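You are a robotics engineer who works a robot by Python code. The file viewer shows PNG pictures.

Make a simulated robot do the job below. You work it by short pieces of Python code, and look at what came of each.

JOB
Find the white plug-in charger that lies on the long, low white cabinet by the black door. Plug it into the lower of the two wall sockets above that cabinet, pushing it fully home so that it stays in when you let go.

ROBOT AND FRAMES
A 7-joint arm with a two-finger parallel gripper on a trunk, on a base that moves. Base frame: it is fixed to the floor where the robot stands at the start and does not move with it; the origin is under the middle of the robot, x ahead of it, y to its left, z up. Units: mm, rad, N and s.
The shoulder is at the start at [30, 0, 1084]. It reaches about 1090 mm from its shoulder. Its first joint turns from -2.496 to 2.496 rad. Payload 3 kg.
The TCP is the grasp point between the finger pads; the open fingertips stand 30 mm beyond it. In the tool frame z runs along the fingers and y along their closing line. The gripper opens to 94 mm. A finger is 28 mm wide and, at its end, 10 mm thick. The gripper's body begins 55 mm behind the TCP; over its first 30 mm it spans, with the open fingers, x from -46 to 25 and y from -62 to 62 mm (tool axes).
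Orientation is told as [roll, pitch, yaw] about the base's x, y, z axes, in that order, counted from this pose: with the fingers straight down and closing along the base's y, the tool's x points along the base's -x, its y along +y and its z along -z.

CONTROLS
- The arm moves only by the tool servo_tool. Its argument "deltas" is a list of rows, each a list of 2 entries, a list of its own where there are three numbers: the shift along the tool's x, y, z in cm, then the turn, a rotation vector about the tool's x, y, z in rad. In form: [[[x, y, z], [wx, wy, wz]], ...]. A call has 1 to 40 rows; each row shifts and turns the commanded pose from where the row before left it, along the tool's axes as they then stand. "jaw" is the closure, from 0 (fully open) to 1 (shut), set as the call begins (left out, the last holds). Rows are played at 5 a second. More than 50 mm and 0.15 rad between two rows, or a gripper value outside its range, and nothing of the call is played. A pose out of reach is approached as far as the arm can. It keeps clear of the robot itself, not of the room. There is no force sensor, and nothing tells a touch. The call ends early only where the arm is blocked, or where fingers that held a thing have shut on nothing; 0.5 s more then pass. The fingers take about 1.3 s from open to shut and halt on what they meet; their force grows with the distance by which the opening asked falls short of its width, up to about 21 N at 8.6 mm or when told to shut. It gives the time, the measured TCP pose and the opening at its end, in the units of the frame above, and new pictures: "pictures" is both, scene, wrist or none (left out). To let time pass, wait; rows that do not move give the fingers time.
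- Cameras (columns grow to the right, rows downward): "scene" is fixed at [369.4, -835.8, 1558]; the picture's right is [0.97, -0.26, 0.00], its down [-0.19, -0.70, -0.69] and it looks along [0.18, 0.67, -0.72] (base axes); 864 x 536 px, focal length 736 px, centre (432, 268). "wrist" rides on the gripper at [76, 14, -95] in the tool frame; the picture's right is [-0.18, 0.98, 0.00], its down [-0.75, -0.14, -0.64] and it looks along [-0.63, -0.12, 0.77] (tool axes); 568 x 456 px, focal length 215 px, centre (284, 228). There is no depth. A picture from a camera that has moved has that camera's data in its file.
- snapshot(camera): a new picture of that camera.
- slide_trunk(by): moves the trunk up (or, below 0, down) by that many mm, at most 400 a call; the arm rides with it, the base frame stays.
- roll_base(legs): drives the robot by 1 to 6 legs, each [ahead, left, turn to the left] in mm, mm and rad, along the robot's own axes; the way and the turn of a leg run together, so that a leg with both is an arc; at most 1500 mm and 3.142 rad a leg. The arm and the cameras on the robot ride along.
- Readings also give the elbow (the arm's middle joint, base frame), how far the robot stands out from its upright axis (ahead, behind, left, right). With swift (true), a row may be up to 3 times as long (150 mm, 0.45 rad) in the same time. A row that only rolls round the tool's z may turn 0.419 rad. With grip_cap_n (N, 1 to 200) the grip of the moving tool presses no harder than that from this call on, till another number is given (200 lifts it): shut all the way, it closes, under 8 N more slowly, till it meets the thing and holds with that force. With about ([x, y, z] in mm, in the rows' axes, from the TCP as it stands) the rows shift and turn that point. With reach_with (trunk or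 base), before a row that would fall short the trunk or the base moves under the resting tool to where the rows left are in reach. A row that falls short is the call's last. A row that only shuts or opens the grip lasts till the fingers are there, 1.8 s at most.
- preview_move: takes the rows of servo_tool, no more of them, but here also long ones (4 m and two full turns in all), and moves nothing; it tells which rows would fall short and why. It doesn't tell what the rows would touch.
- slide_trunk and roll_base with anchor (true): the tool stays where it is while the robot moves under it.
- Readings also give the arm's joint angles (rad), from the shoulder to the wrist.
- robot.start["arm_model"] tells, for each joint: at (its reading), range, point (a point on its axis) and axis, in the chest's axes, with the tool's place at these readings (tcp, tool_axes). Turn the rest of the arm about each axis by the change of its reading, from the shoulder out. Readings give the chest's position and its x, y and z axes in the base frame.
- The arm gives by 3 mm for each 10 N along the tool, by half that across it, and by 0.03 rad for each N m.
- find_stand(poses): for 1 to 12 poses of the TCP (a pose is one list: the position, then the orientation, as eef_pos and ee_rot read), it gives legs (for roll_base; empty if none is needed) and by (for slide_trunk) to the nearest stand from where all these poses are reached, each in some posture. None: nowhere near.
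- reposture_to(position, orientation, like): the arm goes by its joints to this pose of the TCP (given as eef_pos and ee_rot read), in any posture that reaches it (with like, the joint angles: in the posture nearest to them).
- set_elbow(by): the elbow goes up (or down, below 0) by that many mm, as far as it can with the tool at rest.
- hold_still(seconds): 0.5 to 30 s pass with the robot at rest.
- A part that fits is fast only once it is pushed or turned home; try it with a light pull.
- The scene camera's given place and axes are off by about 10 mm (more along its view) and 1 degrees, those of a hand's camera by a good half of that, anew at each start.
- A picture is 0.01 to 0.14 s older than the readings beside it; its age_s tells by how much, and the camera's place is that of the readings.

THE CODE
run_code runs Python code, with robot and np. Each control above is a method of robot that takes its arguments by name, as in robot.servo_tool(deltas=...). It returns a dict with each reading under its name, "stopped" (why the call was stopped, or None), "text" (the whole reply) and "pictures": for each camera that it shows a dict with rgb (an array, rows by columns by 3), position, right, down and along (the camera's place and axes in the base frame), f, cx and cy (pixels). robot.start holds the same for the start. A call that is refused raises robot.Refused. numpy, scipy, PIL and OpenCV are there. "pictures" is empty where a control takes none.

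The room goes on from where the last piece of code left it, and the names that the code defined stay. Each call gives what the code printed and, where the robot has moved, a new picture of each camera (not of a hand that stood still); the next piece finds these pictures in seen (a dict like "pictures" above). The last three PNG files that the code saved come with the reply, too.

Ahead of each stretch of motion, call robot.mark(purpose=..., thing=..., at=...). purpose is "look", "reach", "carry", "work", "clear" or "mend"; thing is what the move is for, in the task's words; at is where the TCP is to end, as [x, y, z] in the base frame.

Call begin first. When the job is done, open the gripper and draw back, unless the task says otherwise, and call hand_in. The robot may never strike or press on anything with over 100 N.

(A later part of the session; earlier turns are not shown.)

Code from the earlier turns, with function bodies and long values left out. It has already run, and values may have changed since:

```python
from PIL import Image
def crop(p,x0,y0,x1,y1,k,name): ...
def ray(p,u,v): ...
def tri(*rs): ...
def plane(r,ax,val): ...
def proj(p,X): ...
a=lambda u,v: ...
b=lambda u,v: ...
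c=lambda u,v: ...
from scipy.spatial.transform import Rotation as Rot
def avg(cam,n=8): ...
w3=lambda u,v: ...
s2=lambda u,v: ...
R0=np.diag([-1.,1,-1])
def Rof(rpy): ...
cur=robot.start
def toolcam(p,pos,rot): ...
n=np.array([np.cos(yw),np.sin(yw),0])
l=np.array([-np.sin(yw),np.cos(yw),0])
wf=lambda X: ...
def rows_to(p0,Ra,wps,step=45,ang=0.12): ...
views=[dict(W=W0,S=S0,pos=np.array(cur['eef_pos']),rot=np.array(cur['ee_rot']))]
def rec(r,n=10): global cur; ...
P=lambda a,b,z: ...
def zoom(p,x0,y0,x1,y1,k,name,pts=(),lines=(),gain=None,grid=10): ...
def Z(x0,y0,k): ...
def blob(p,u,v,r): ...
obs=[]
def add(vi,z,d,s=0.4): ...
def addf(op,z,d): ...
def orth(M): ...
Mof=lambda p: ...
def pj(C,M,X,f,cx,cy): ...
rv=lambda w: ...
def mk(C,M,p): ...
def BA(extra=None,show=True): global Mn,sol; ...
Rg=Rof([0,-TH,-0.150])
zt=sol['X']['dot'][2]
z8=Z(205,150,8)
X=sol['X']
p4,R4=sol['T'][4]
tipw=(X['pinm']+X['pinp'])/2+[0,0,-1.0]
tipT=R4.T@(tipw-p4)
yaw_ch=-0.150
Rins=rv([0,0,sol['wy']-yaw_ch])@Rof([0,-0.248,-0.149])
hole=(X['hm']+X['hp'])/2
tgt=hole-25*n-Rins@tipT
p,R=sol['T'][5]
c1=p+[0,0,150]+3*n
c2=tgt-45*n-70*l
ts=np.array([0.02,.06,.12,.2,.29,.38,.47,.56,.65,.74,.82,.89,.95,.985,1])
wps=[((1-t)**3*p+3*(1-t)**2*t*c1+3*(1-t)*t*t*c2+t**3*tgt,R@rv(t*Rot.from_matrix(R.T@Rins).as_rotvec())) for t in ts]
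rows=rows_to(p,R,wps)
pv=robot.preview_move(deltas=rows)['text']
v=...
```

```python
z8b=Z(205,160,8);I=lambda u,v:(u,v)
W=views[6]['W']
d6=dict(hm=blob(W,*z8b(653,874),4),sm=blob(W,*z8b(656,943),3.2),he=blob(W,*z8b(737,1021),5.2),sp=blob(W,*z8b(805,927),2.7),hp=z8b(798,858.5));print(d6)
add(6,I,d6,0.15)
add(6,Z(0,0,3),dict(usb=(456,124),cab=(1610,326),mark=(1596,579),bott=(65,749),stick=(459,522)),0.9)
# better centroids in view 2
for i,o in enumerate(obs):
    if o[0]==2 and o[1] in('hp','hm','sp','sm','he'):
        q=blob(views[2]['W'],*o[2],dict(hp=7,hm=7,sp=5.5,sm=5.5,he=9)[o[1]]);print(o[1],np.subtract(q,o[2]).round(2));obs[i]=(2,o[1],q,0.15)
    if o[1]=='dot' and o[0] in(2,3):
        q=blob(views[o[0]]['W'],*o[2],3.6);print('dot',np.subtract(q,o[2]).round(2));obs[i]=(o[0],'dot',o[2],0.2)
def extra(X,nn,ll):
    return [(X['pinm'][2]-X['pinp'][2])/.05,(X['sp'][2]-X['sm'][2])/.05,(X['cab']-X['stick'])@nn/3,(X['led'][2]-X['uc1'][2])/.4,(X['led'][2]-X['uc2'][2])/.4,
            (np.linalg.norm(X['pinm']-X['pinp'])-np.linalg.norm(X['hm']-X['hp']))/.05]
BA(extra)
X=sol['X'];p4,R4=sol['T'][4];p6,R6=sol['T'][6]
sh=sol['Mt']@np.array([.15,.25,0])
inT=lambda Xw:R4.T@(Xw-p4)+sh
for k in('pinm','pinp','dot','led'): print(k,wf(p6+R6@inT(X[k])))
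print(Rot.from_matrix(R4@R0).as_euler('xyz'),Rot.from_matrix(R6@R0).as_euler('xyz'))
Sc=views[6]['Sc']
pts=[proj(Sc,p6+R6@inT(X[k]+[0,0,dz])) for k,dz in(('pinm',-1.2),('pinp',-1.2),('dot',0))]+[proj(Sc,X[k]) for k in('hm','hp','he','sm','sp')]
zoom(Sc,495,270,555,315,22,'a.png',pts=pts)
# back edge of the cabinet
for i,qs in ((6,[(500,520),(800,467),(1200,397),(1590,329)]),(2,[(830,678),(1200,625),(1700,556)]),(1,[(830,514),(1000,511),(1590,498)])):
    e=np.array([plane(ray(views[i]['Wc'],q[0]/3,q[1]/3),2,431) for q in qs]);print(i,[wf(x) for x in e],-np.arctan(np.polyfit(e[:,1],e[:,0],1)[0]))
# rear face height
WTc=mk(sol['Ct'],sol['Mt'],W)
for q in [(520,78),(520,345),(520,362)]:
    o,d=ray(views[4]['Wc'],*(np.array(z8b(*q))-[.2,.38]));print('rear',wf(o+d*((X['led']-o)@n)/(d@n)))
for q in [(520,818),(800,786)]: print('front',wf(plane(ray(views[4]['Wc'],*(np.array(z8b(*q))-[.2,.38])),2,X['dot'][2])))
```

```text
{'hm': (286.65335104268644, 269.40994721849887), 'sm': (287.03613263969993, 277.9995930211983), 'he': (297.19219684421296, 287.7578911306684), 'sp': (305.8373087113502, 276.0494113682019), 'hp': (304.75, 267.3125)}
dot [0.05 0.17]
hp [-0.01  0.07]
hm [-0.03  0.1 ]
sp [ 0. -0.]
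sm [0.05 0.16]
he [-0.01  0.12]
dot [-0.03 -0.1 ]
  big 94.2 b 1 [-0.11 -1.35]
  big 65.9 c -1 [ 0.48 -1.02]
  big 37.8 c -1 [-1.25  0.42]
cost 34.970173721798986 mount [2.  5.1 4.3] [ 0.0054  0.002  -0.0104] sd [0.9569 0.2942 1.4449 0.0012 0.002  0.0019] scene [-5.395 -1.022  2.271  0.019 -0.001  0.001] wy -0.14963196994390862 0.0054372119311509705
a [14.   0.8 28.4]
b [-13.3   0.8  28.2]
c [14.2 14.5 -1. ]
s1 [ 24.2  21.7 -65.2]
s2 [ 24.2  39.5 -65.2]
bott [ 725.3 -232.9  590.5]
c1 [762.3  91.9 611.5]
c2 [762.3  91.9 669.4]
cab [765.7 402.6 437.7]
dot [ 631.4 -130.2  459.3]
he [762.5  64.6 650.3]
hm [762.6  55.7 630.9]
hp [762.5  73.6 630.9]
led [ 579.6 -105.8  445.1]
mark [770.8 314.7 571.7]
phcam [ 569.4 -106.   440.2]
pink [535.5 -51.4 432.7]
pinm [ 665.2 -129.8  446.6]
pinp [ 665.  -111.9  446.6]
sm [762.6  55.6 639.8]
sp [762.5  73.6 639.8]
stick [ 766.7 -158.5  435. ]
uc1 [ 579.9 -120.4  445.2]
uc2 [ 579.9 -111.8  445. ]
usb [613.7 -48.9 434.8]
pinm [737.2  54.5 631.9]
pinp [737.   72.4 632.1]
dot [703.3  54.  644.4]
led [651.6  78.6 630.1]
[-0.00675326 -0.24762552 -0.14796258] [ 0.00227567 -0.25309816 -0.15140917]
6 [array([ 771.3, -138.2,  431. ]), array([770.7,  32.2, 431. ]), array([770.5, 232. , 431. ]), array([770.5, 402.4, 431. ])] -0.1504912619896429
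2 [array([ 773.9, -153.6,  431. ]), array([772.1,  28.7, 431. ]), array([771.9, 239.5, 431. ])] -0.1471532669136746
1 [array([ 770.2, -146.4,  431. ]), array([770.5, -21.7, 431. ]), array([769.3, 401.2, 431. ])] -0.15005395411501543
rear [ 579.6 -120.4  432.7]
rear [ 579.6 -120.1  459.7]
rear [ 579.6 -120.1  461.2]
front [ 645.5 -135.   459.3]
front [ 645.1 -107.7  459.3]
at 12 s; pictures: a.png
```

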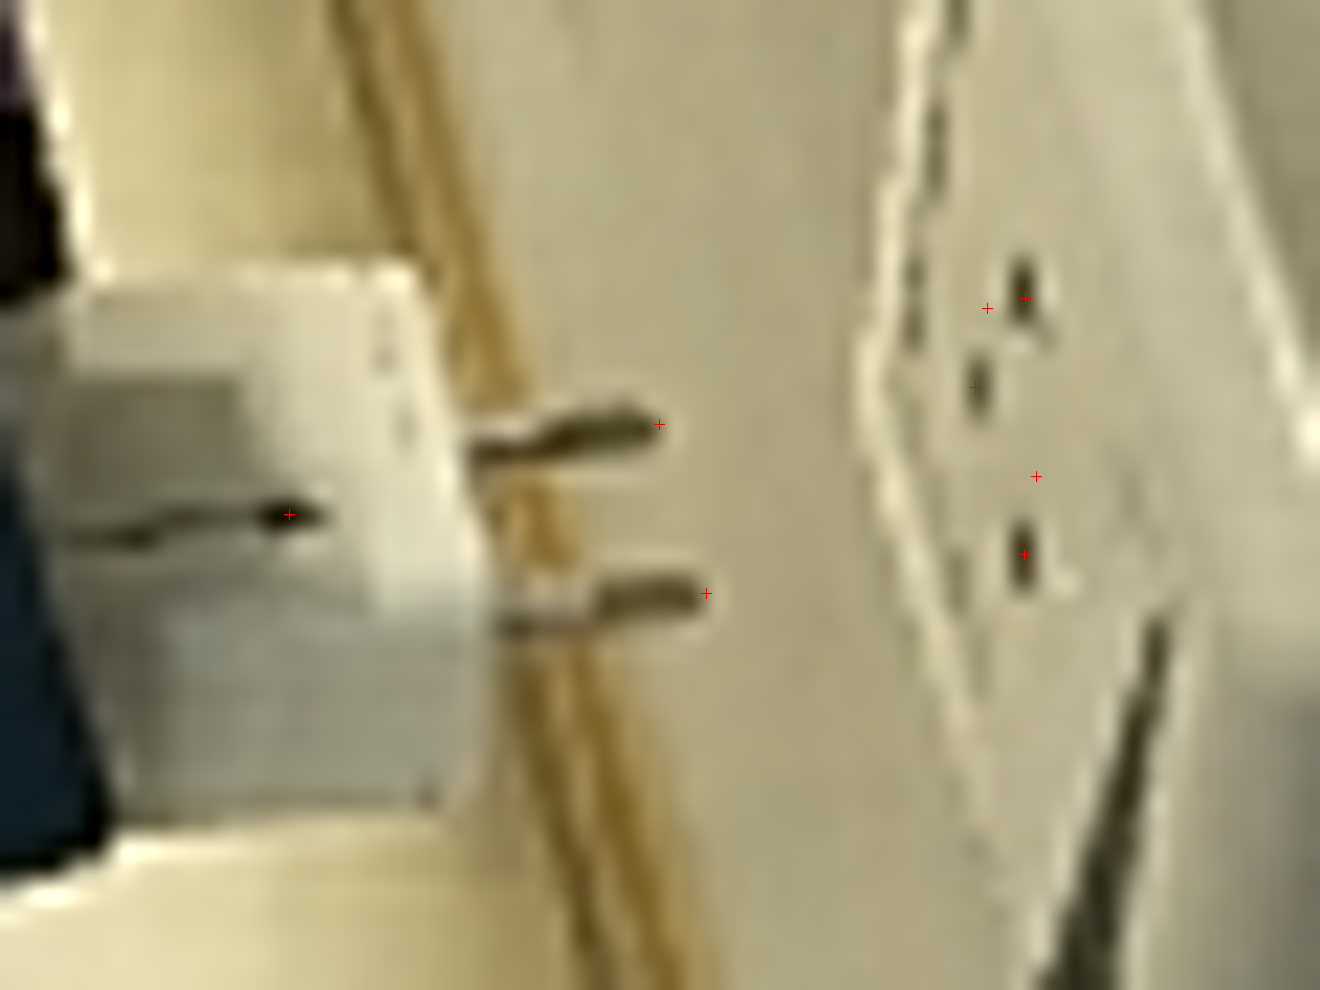

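```python
tipT=inT((X['pinm']+X['pinp'])/2+[0,0,-1.2]-0.5*n)
wy=-0.1497;nw=np.array([np.cos(wy),np.sin(wy),0]);lw=np.array([-np.sin(wy),np.cos(wy),0]);B=np.array([nw,lw,[0,0,1]])
hole=(X['hm']+X['hp'])/2
Rins=Rof([-0.001,-0.248,-0.149])
print('now',B@(p6+R6@tipT-hole))
tgt=hole-4*nw-Rins@tipT
robot.mark(purpose='carry',thing='white plug-in charger',at=tgt.tolist())
v=rec(robot.servo_tool(deltas=rows_to(p6,R6,[(tgt,Rins)],step=6)),20);print(wf(v['pos']),wf(tgt))
zoom(v['W'],245,235,325,305,14,'a.png')
zoom(v['S'],495,270,555,315,22,'b.png')
```

```text
now [-25.9266957   -1.09593166  -0.10111986]
t: 12.8
eef_pos: [692.7, -39.5, 653.7]
ee_rot: [0.003, -0.252, -0.152]
opening: 37.8
joint angles: [0.223, 0.489, -0.134, 0.253, -0.052, 0.138, 0.248]
elbow: [501.3, -31.8, 1071.3]
joints allow a turn about the tool's z of: [3.316, -3.491]
trunk travel left (down, up): [-35.0, 355.0]
robot x, y, heading: [1.1, -1.5, -0.003]
stands out: [724.0, 265.0, 235.0, 235.0]
chest position: [3.5, 0.4, 1027.3]
chest axes: [[1.0, 0.0, -0.0033], [0.0, 1.0, -0.0002], [0.0033, 0.0002, 1.0]]
7 cam in tool [ 76.54  13.99 -93.29] [-0.1834  0.983   0.0032] [-0.6301 -0.12    0.7672]
[690.7  65.8 653.7] [690.   64.6 652.8]
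at 13 s; pictures: scene, wrist, a.png, b.png
```

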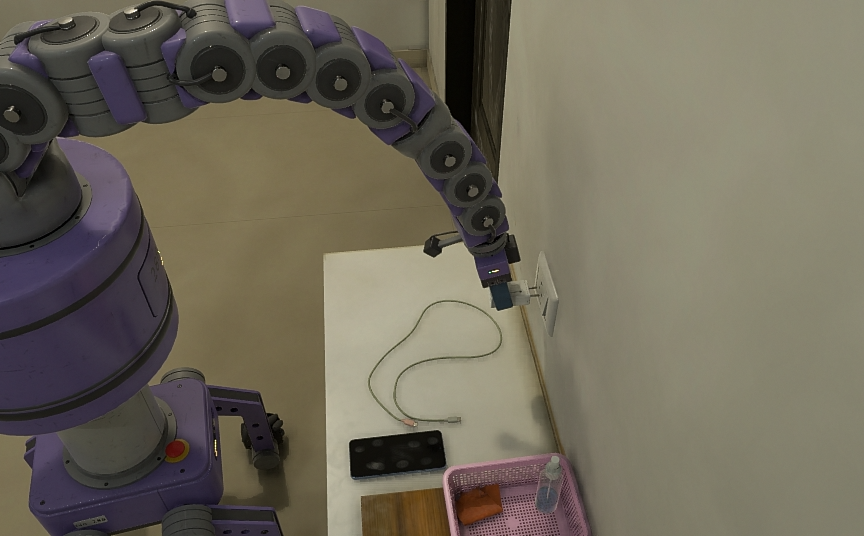

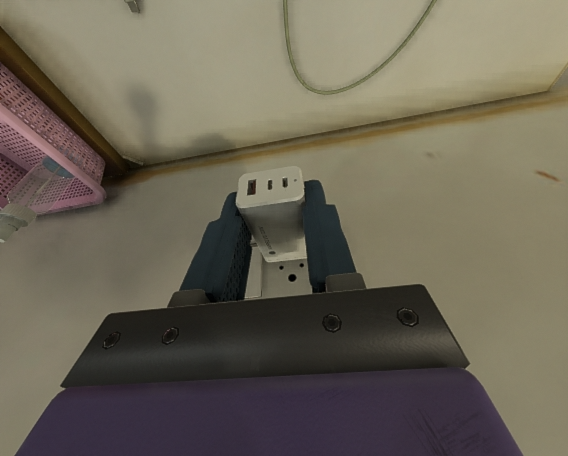

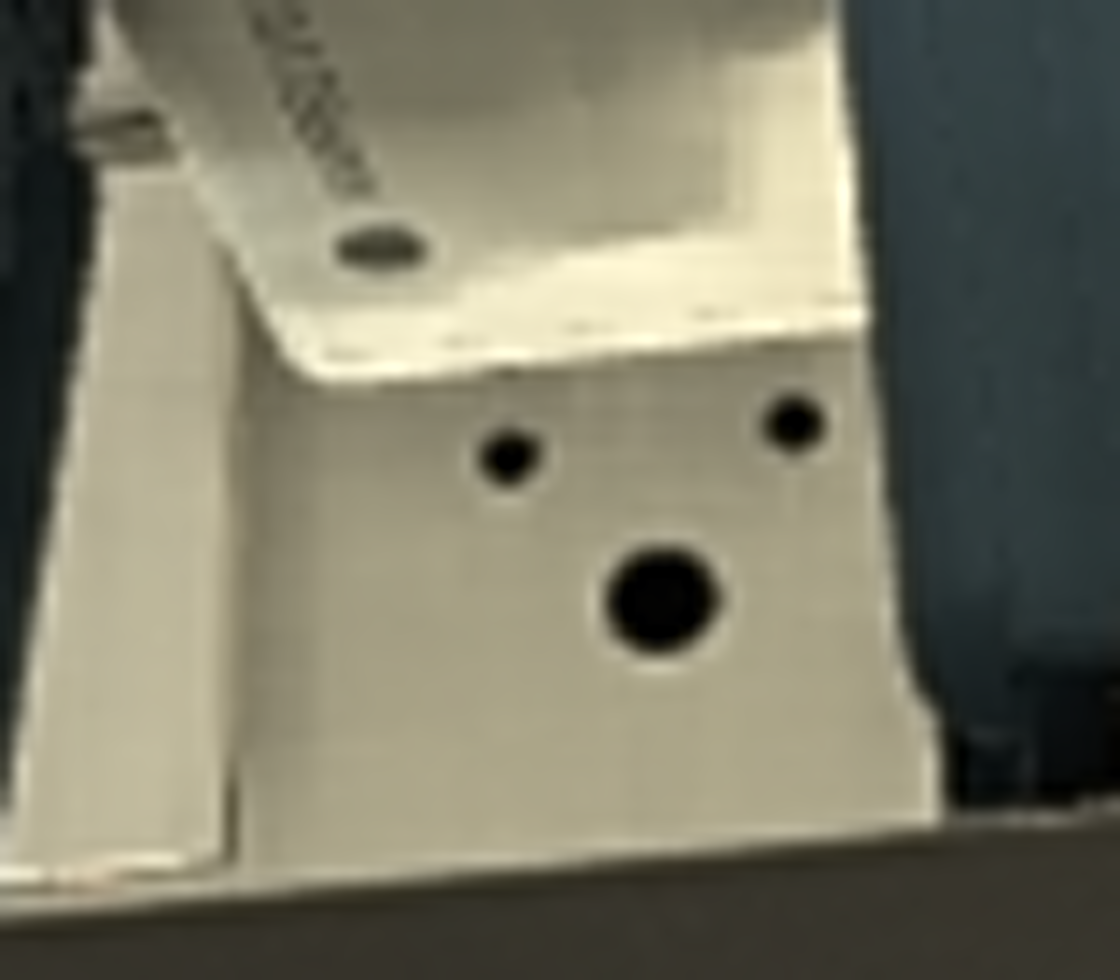

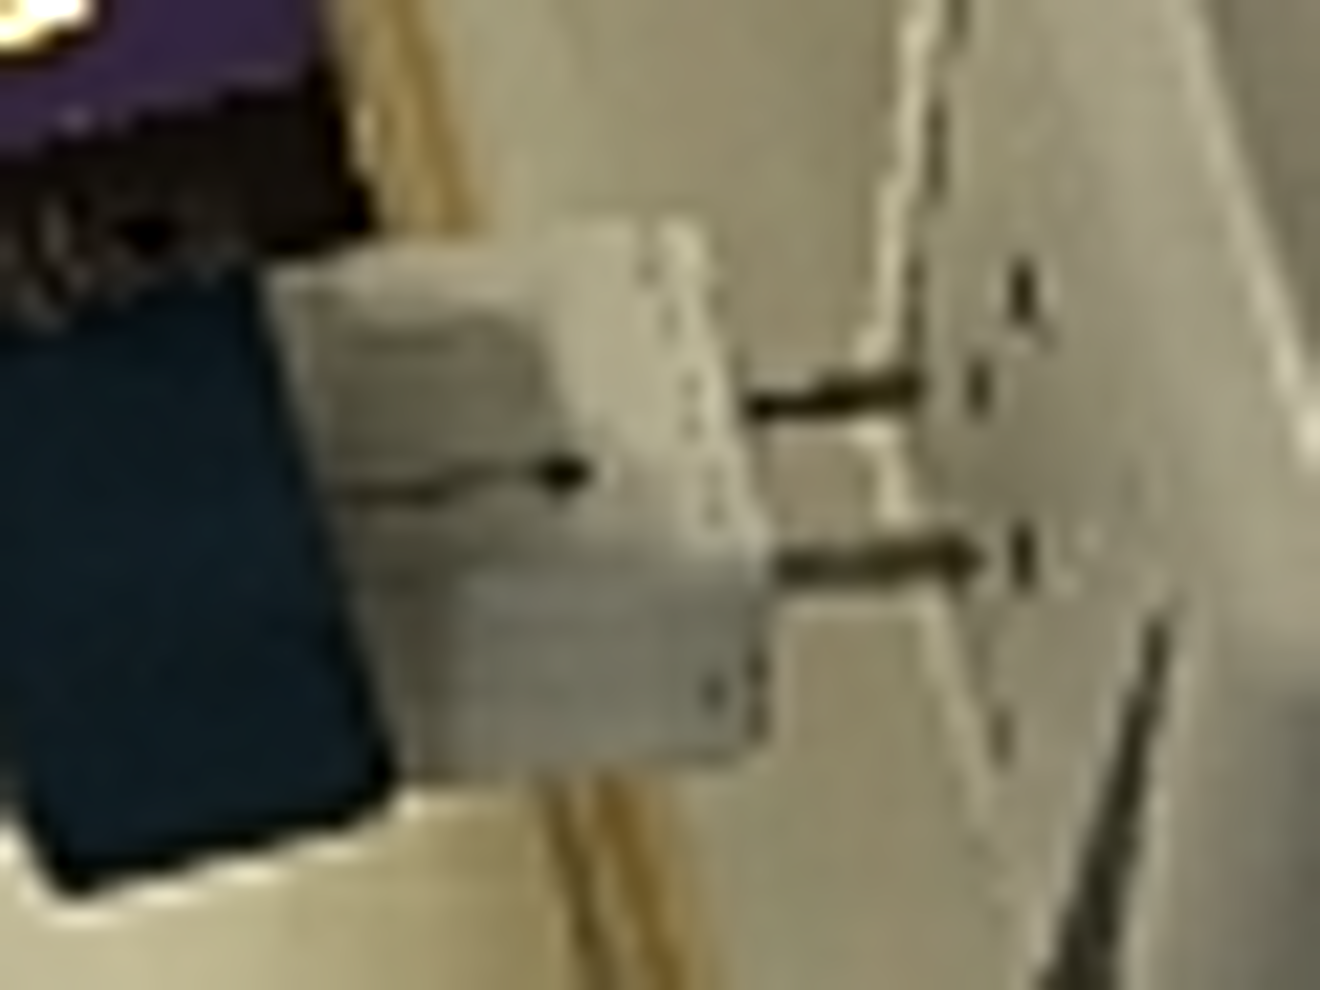

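```python
z14=Z(245,235,14);W=views[7]['W']
add(7,I,dict(sm=blob(W,*z14(509,457),3.2),sp=blob(W,*z14(793,423),3.2),he=blob(W,*z14(661,600),5.5)),0.12)
add(7,I,dict(mark=blob(W,547,176,14)),0.9)
BA(extra,False);X=sol['X'];p4,R4=sol['T'][4]
tipT=inT((X['pinm']+X['pinp'])/2+[0,0,-1.2]-0.5*n);hole=(X['hm']+X['hp'])/2
for i in(6,7):
    p,R=sol['T'][i];print(B@(p+R@tipT-hole),wf(p),Rot.from_matrix(R@R0).as_euler('xyz'))
```

```text
big 94.2 b 1 [-0.11 -1.31]
  big 65.9 c -1 [ 0.47 -1.06]
  big 37.8 c -1 [-1.26  0.39]
[-26.09688779  -1.08964044  -0.04692074] [668.   63.8 652.2] [ 0.00240486 -0.25308032 -0.15141344]
[-3.65312787  0.29968773  0.59687515] [690.5  65.2 652.9] [ 0.00171686 -0.25173623 -0.15166644]
at 13 s; pictures: none, as the robot has not moved
```

```python
p,R=sol['T'][7]
def lin(R,ds): return [[(R.T@(B.T@np.array(d,float))/10).tolist(),[0,0,0]] for d in ds]
robot.mark(purpose='work',thing='white plug-in charger into the lower wall socket',at=(p+22.7*nw+[0,0,-.5]).tolist())
v=rec(robot.servo_tool(deltas=lin(R,[(2,-.25,-.5),(2,0,0),(2,0,0),(2.5,0,0)])),16);print(wf(v['pos']),B@(v['pos']+Rof(v['rot'])@tipT-hole))
zoom(v['W'],225,160,325,305,8,'a.png')
zoom(v['S'],495,270,555,315,22,'b.png')
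for w in views[6:]: print(blob(w['W'],272.3,252.8,4.2),blob(w['W'],295.4,180.1,2.2))
```

```text
t: 14.0
eef_pos: [700.7, -41.1, 652.5]
ee_rot: [0.0, -0.239, -0.148]
opening: 37.8
joint angles: [0.227, 0.499, -0.133, 0.234, -0.056, 0.157, 0.234]
elbow: [503.6, -33.1, 1064.5]
joints allow a turn about the tool's z of: [3.316, -3.491]
trunk travel left (down, up): [-35.0, 355.0]
robot x, y, heading: [1.1, -1.5, -0.003]
stands out: [733.0, 265.0, 235.0, 235.0]
chest position: [3.4, 0.4, 1027.3]
chest axes: [[1.0, 0.0, -0.0032], [0.0, 1.0, -0.0002], [0.0032, 0.0002, 1.0]]
8 cam in tool [ 76.5   15.21 -94.5 ] [-0.1824  0.9832  0.0012] [-0.6336 -0.1183  0.7646]
[698.8  65.5 652.5] [ 4.45009635  0.69924433 -0.68291095]
(272.19973112229985, 252.38245501630735) (295.3491544618292, 180.3137905399772)
(272.2502008067422, 252.7267033420921) (295.3530341005366, 180.3126500282406)
(272.1410199125789, 253.03288175299258) (295.2578458885893, 180.04250811643647)
at 14 s; pictures: scene, wrist, a.png, b.png
```

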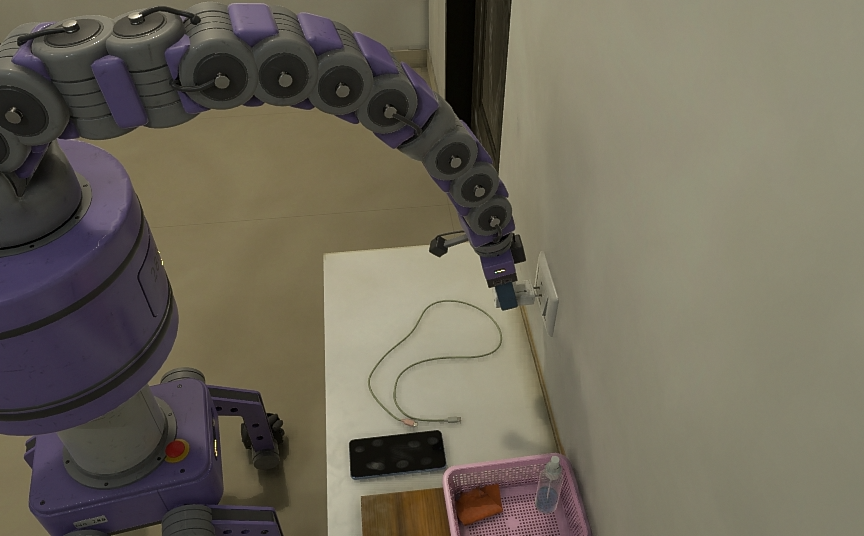

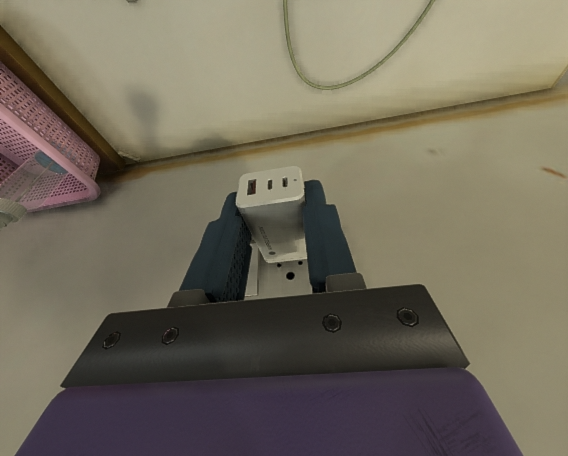

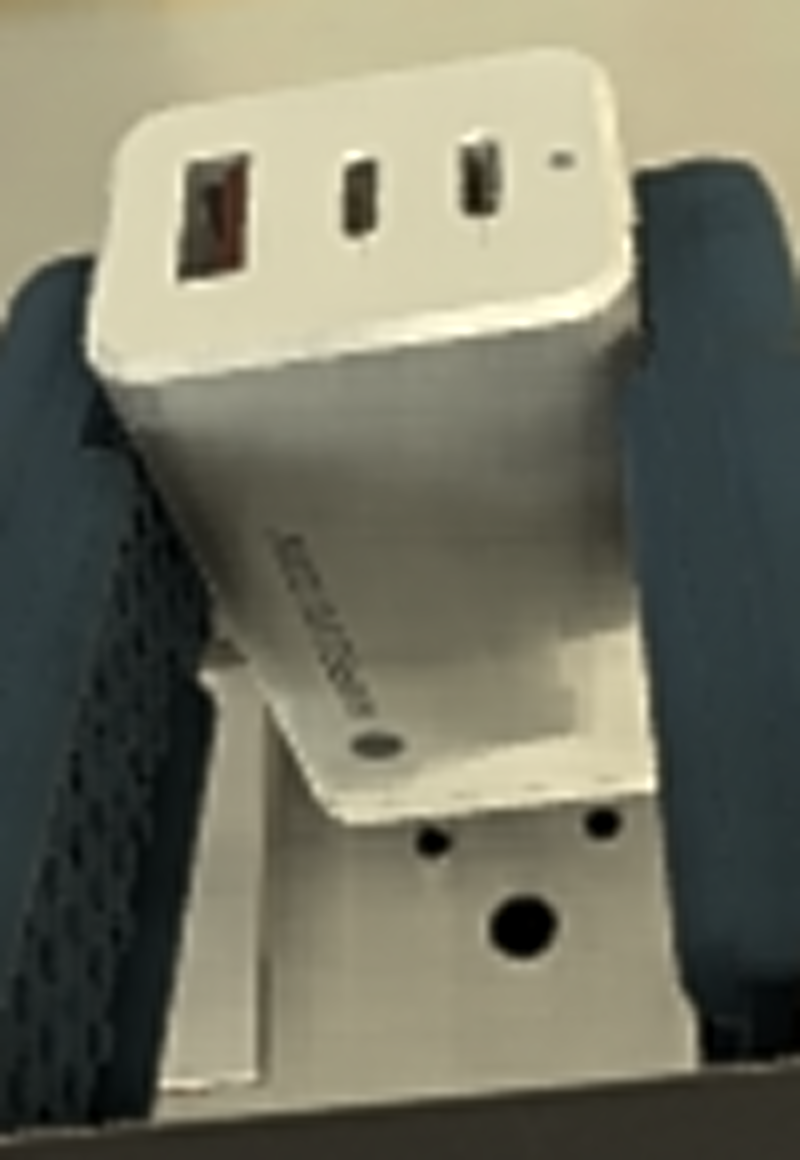

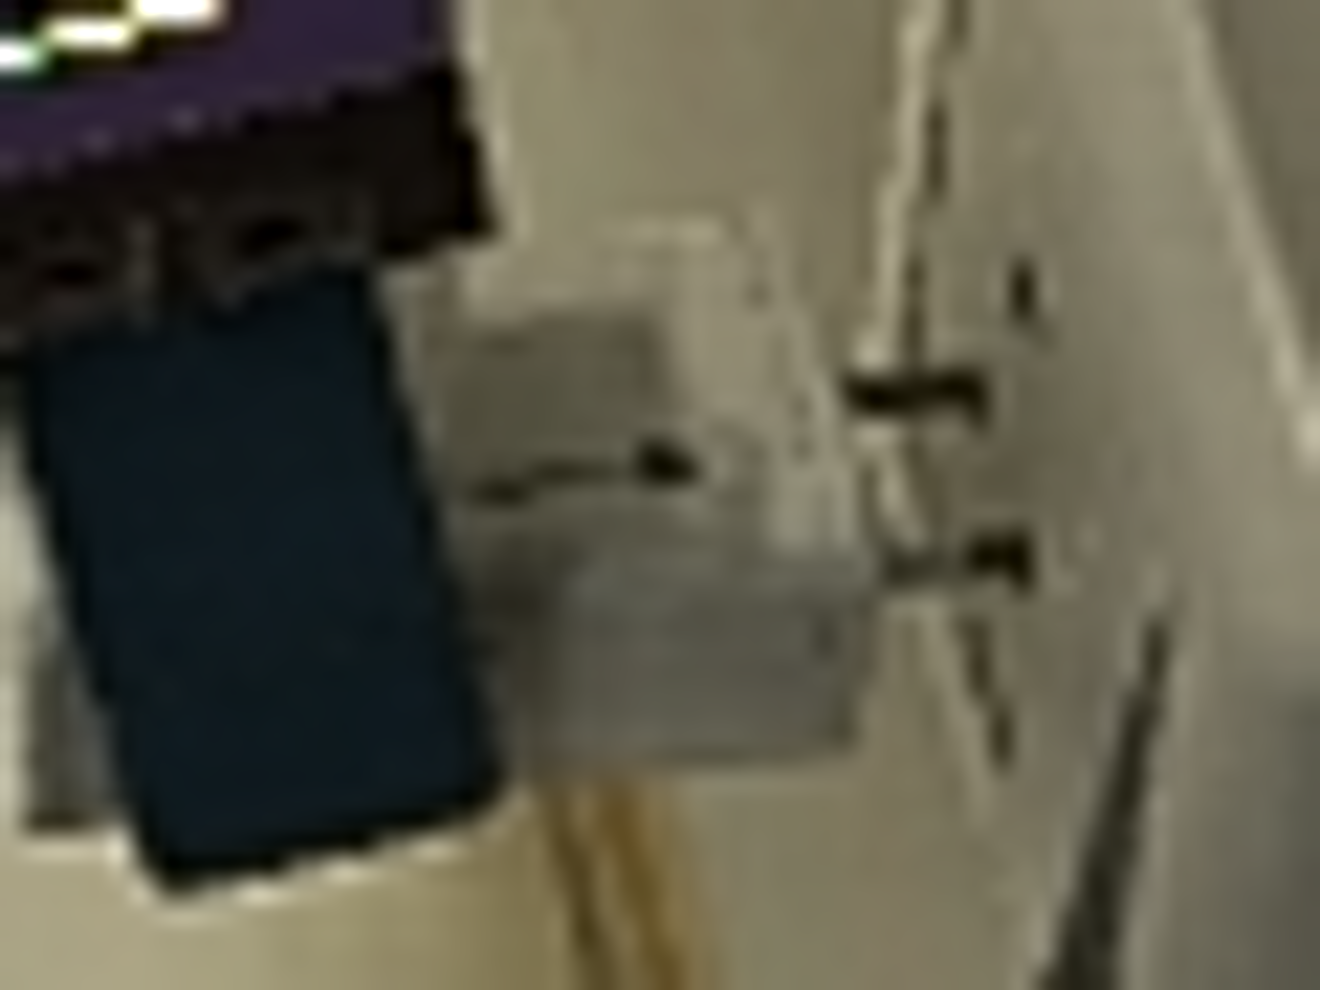

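```python
R=Rof([0,-0.246,-0.149])
rows=lin(R,[(2.5,-.1,.1),(2.5,-.1,.1),(2.5,0,0),(2.5,0,0),(2.5,0,0),(2,0,0),(1.5,0,0)])
for r_ in rows[:3]: r_[1]=[0,-0.002,0]
v=rec(robot.servo_tool(deltas=rows),16);print(wf(v['pos']),B@(v['pos']+Rof(v['rot'])@tipT-hole))
zoom(v['W'],225,160,325,305,8,'a.png')
zoom(v['S'],495,270,555,315,22,'b.png')
for w in views[8:]: print(blob(w['W'],272.3,252.8,4.2),blob(w['W'],295.4,180.1,2.2))
```

```text
t: 15.7
eef_pos: [709.8, -41.1, 652.9]
ee_rot: [-0.004, -0.238, -0.15]
opening: 37.8
joint angles: [0.223, 0.511, -0.127, 0.209, -0.07, 0.178, 0.236]
elbow: [506.7, -34.5, 1058.0]
joints allow a turn about the tool's z of: [3.142, -3.491]
trunk travel left (down, up): [-35.0, 355.0]
robot x, y, heading: [1.0, -1.5, -0.003]
stands out: [743.0, 265.0, 235.0, 235.0]
chest position: [2.0, 0.4, 1026.9]
chest axes: [[1.0, 0.0, -0.0015], [0.0, 1.0, -0.0005], [0.0015, 0.0005, 1.0]]
9 cam in tool [ 75.84  11.88 -95.52] [-0.1818  0.9833  0.0006] [-0.6301 -0.1169  0.7677]
[707.8  66.8 652.9] [13.42545085  1.76771349 -0.3504926 ]
(272.1410199125789, 253.03288175299258) (295.2578458885893, 180.04250811643647)
(272.1392863512819, 253.06095483259548) (295.21395076201645, 180.0270392920622)
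at 16 s; pictures: scene, wrist, a.png, b.png
```

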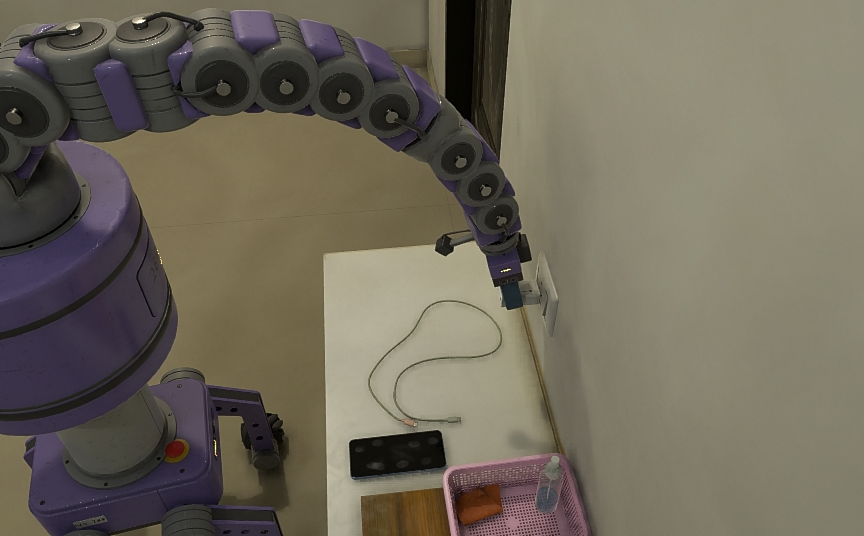

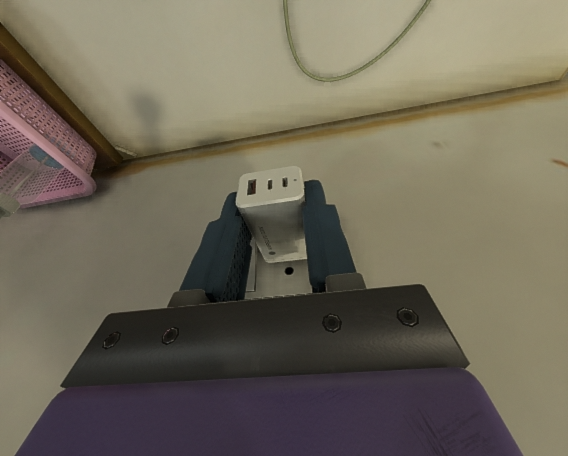

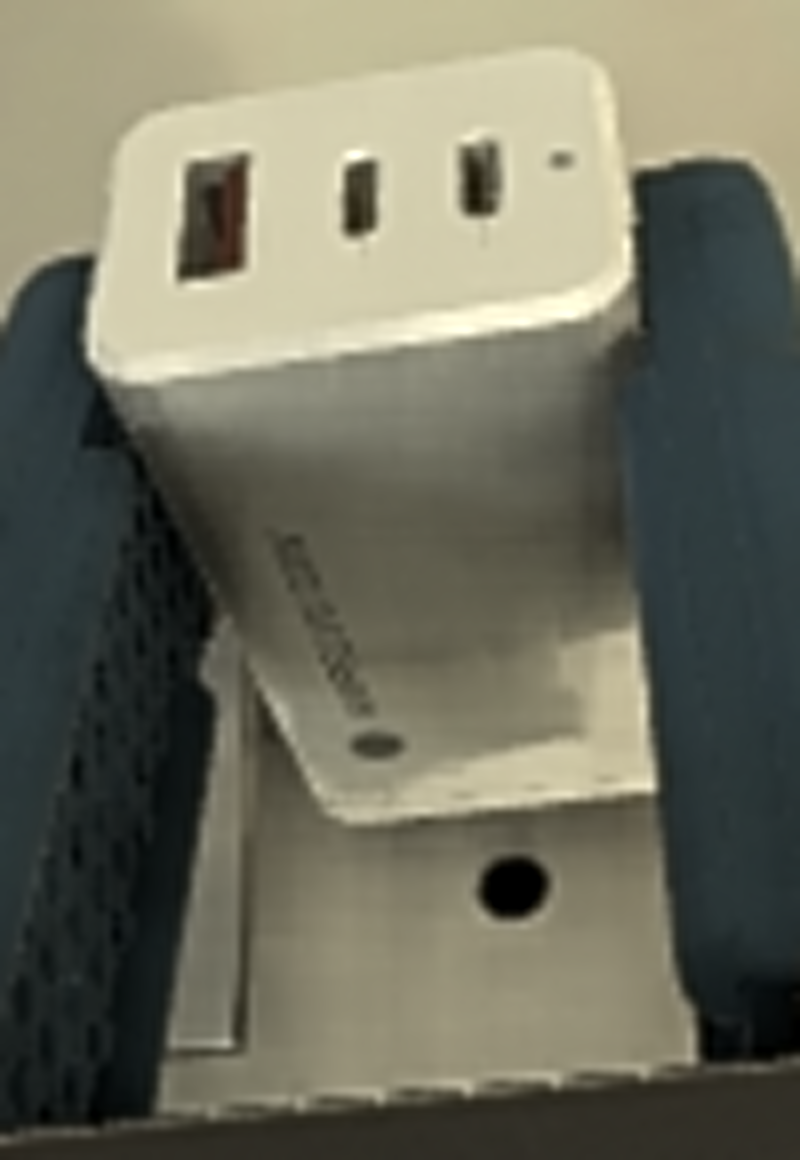

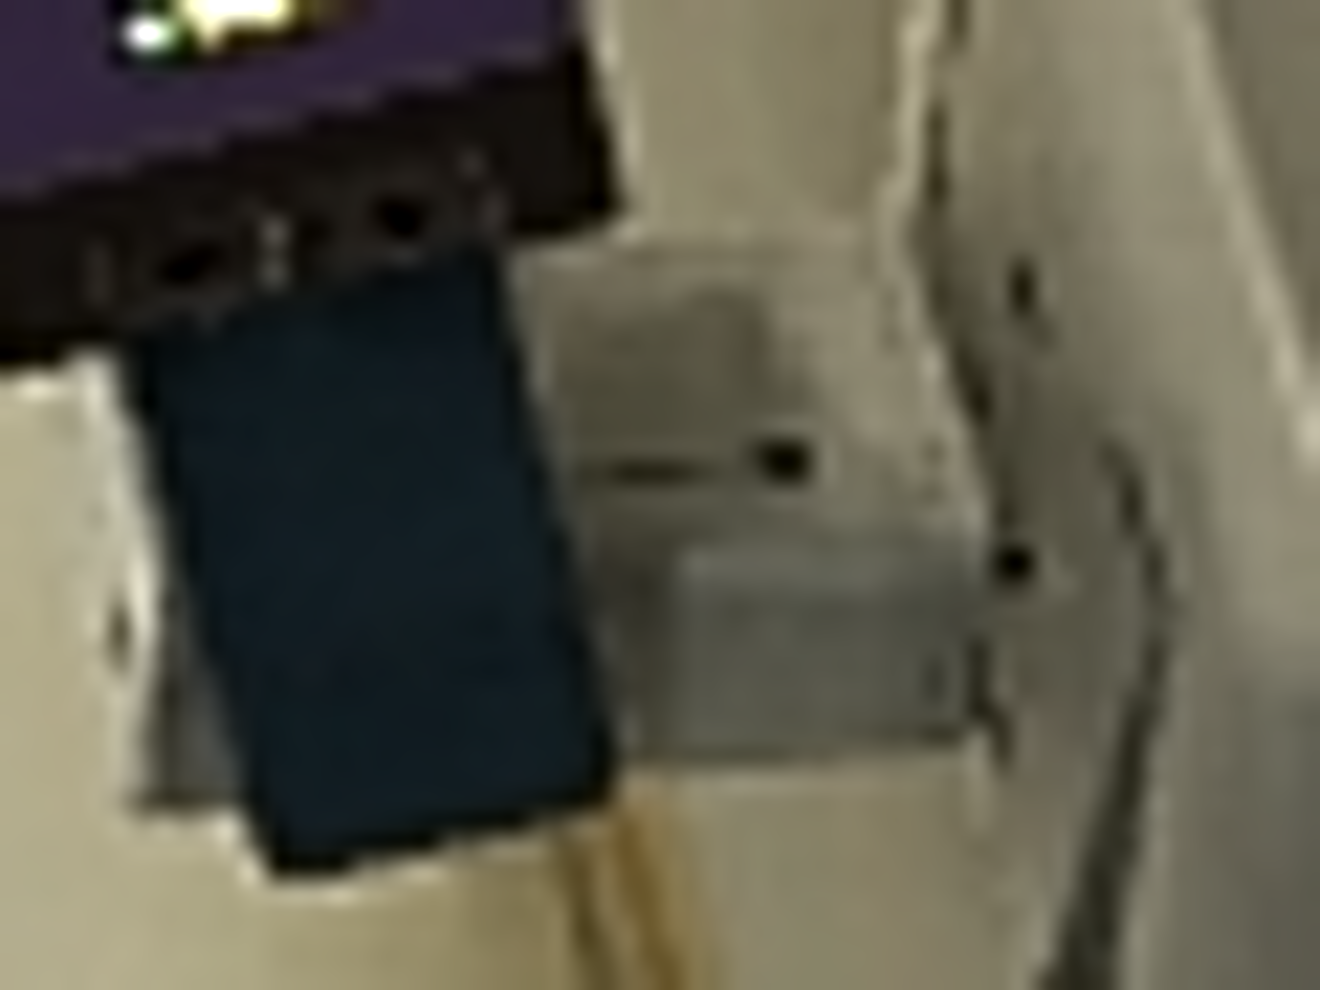

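```python
def onwall(p,q,dn=0):
    o,d=ray(p,*q);return B@(o+d*((hole+dn*nw-o)@nw)/(d@nw)-hole)
print('switch edge',onwall(views[6]['Wc'],z8b(512,950)),onwall(views[7]['Wc'],z14(234,858)),onwall(views[2]['Wc'],Z(448,300,8)(612,1018)))
x,e=tri(ray(views[2]['Wc'],*Z(448,300,8)(188,478)),ray(views[2]['Sc'],*Z(515,240,12)(322,908)));print('switch low corner',B@(x-hole),e)
for i,q in((8,(225+523/8,160+927/8)),(9,(225+513/8,160+886/8))):
    add(i,I,dict(he=blob(views[i]['W'],*q,6)),0.12)
BA(extra,False);X=sol['X'];hole=(X['hm']+X['hp'])/2
for i in(7,8,9):
    p,R=sol['T'][i];print(B@(p+R@tipT-hole),wf(p),Rot.from_matrix(R@R0).as_euler('xyz'))
for i,q in((6,(293,514)),(7,(564,472)),(8,(664,464)),(9,(785,460))):
    q=blob(views[i]['S'],*Z(495,270,22)(*q),1.8);print(i,q,B@(plane(ray(views[i]['Sc'],*q),2,645)-hole)+[33.3,0,0])
zoom(views[9]['S'],490,240,570,345,10,'a.png');zoom(views[7]['S'],490,240,570,345,10,'b.png')
```

```text
switch edge [ -0.         -26.67044274   7.74760051] [ -0.         -26.13039235  32.54471639] [  0.         -26.29376259  32.82497727]
switch low corner [ -6.10851111 -44.10664981 -11.96862172] [0.3, 0.3]
  big 94.2 b 1 [-0.12 -1.26]
  big 65.9 c -1 [ 0.46 -1.1 ]
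  big 37.8 c -1 [-1.26  0.36]
[-3.66656973  0.26832906  0.59831761] [690.5  65.5 652.9] [ 0.00183288 -0.25162187 -0.15182857]
[ 4.23189501  0.66464312 -0.93130862] [698.6  65.7 652.2] [-0.00078901 -0.24065645 -0.14727607]
[13.102205   0.2048648 -0.5872353] [707.6  65.5 652.7] [-0.00411613 -0.23735947 -0.14900846]
6 (507.78784648187633, 293.4330490405117) [-26.88947786 -11.27301414  14.30173201]
7 (520.4280847936828, 291.5582894294362) [-4.81293501 -9.46021091 14.30173201]
8 (525.0660213811037, 291.165414620052) [ 3.17768012 -9.46857214 14.30173201]
9 (530.5724220623501, 290.96618705035974) [ 12.57306906 -10.07410212  14.30173201]
at 16 s; pictures: a.png, b.png
```

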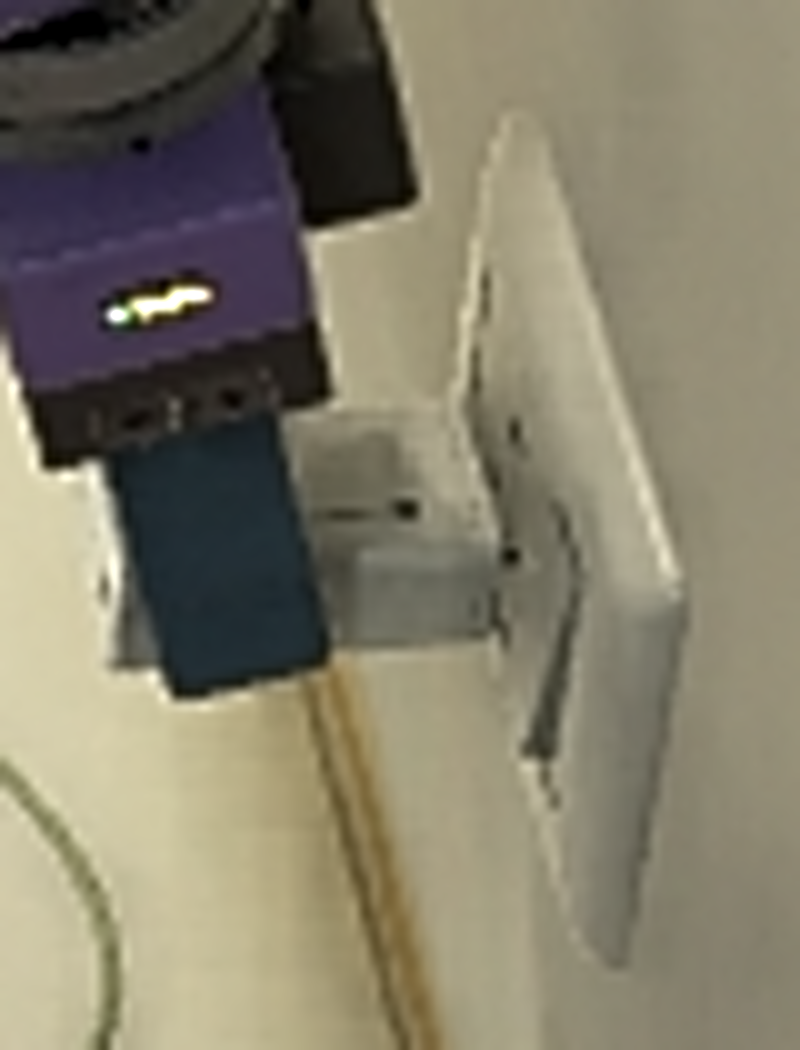

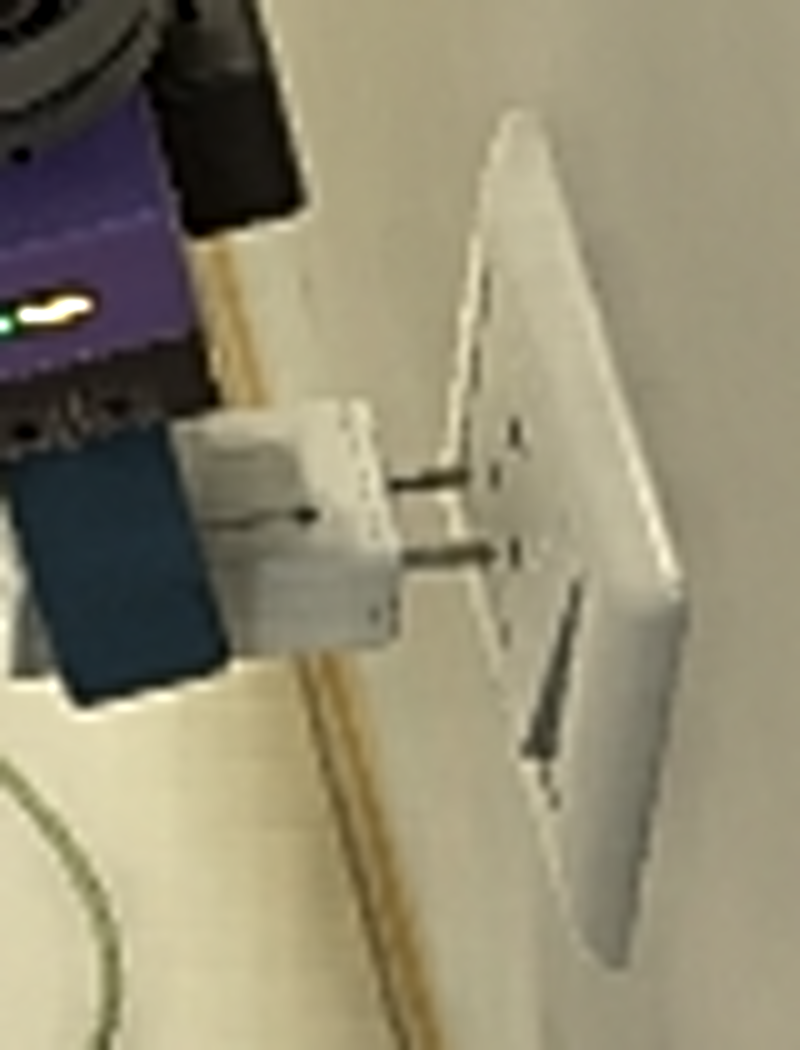

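```python
def check():
    i=len(views)-1;v=views[i]
    t=Rof(v['rot']);Wc=mk(v['pos']+t@sol['Ct'],t@sol['Mt'],v['W'])
    q=blob(v['W'],*proj(Wc,X['he']),6);print('earth hole',q,'tip by reading',B@(v['pos']+t@tipT-hole))
    add(i,I,dict(he=q),0.12);BA(extra,False)
    p,R=sol['T'][i];print('tip',B@(p+R@tipT-(sol['X']['hm']+sol['X']['hp'])/2),wf(p),Rot.from_matrix(R@R0).as_euler('xyz'))
    print('in hand',blob(v['W'],272.3,252.8,4.2),blob(v['W'],295.4,180.1,2.2))
    zoom(v['W'],225,160,325,305,8,'a.png');zoom(v['S'],495,270,555,315,22,'b.png')
R=Rof([0,-0.246,-0.149])
v=rec(robot.servo_tool(deltas=lin(R,[(2,0,0),(2,0,0),(2,0,0)])),16);check()
```

```text
t: 16.5
eef_pos: [713.8, -42.1, 652.5]
ee_rot: [-0.004, -0.233, -0.149]
opening: 37.8
joint angles: [0.225, 0.517, -0.126, 0.199, -0.07, 0.19, 0.23]
elbow: [509.0, -36.4, 1051.9]
joints allow a turn about the tool's z of: [3.142, -3.316]
trunk travel left (down, up): [-35.0, 355.0]
robot x, y, heading: [1.0, -1.5, -0.003]
stands out: [747.0, 265.0, 235.0, 235.0]
chest position: [1.8, 0.5, 1026.9]
chest axes: [[1.0, 0.0, -0.0013], [0.0, 1.0, -0.0006], [0.0013, 0.0006, 1.0]]
10 cam in tool [ 74.52  13.13 -95.54] [-0.1829  0.9831  0.0016] [-0.6295 -0.1184  0.7679]
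earth hole (288.2391152073821, 267.9476654974843) tip by reading [17.37790966  1.1669566  -1.12116378]
  big 94.2 b 1 [-0.12 -1.24]
  big 65.9 c -1 [ 0.46 -1.12]
  big 37.8 c -1 [-1.26  0.34]
tip [17.92315291  0.20039154 -0.79367971] [712.5  65.6 652.9] [-0.00445353 -0.23226564 -0.14862884]
in hand (272.01356874186234, 253.1668635771809) (295.2050410271995, 180.03209998480472)
at 17 s; pictures: scene, wrist, a.png, b.png
```

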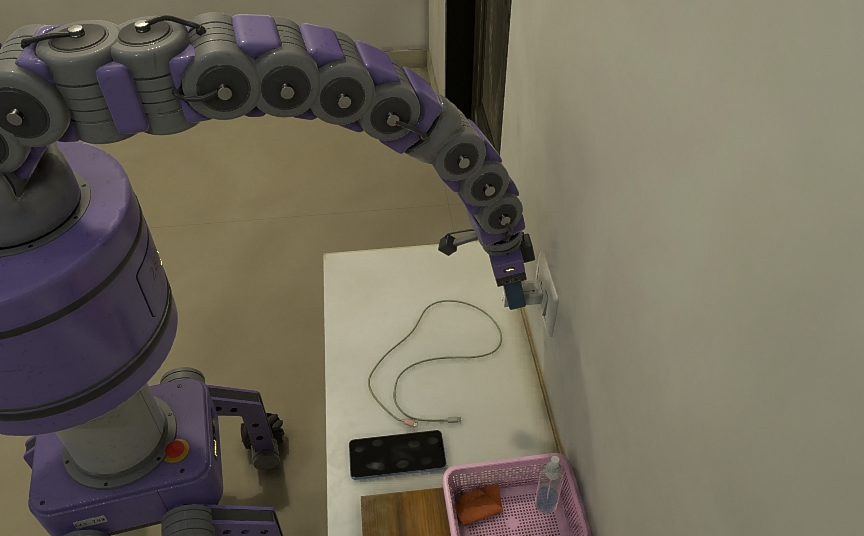

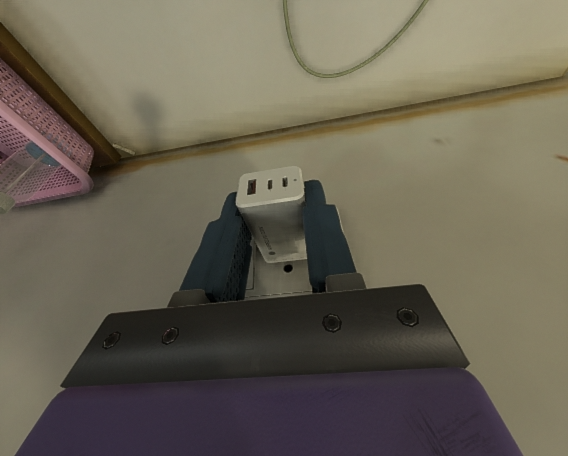

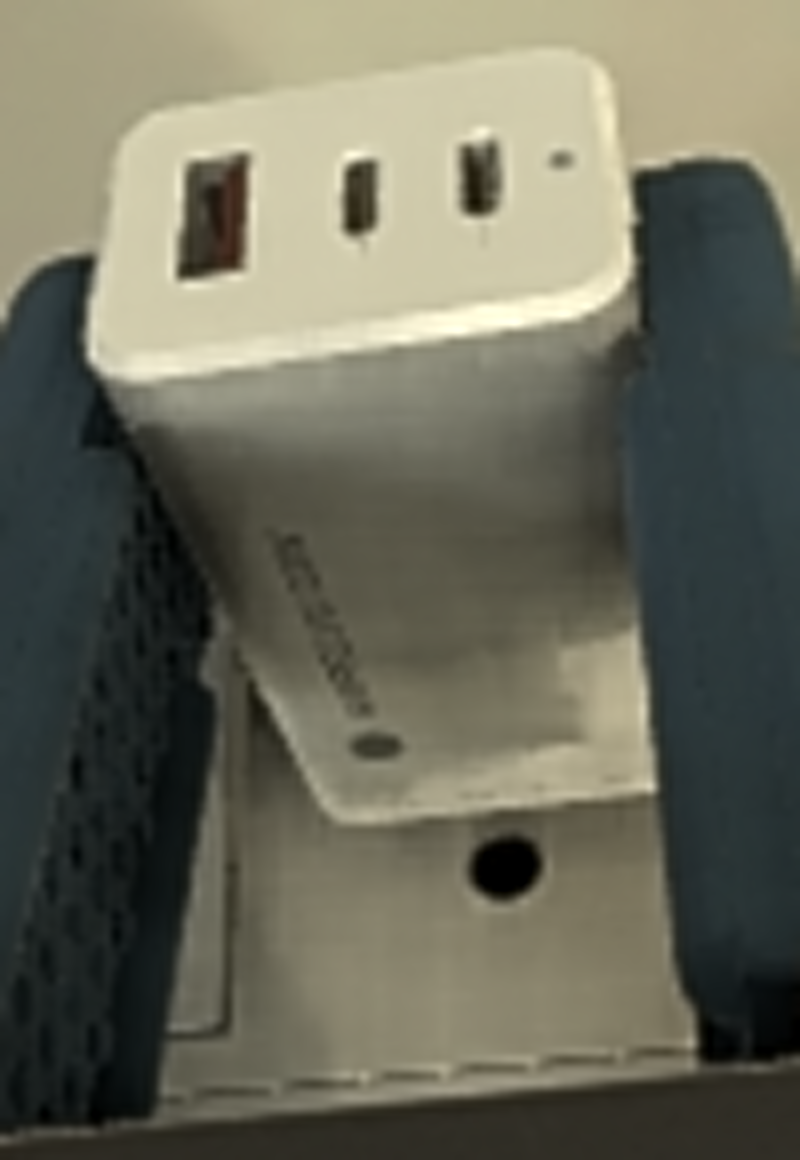

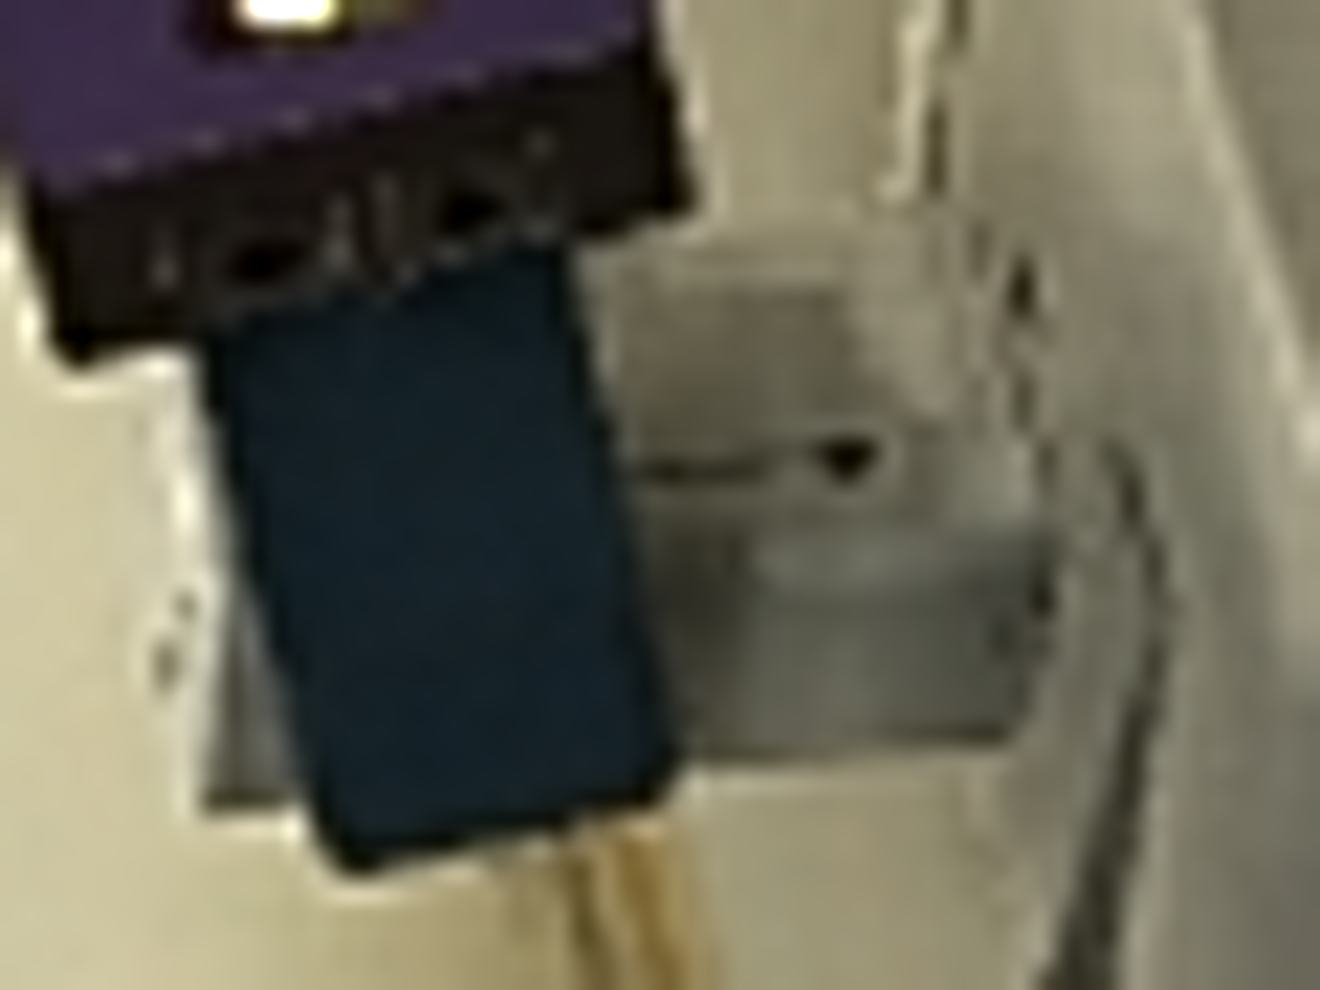

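```python
v=rec(robot.servo_tool(deltas=lin(R,[(1.5,0,0),(1.5,0,0)])),16);check()
```

```text
t: 17.2
eef_pos: [715.6, -42.6, 652.8]
ee_rot: [-0.002, -0.22, -0.149]
opening: 37.5
joint angles: [0.227, 0.52, -0.126, 0.192, -0.066, 0.199, 0.223]
elbow: [511.6, -35.5, 1048.9]
joints allow a turn about the tool's z of: [3.142, -3.316]
trunk travel left (down, up): [-35.0, 355.0]
robot x, y, heading: [1.0, -1.5, -0.003]
stands out: [749.0, 265.0, 235.0, 235.0]
chest position: [1.6, 0.6, 1026.9]
chest axes: [[1.0, 0.0, -0.001], [0.0, 1.0, -0.0007], [0.001, 0.0007, 1.0]]
11 cam in tool [ 75.09  13.23 -94.18] [-0.1847  0.9828  0.0018] [-0.6328 -0.1204  0.765 ]
earth hole (287.96039573207634, 268.1621057812094) tip by reading [18.92864236  1.01686858 -1.7055468 ]
  big 94.2 b 1 [-0.12 -1.24]
  big 65.9 c -1 [ 0.46 -1.13]
  big 37.8 c -1 [-1.26  0.34]
tip [19.44189816  0.19962881 -2.02638634] [714.2  65.6 652.4] [-0.00269649 -0.22129071 -0.14944695]
in hand (271.66909649097266, 252.96995668306826) (294.6509261702841, 178.3867340461195)
at 17 s; pictures: scene, wrist, a.png, b.png
```

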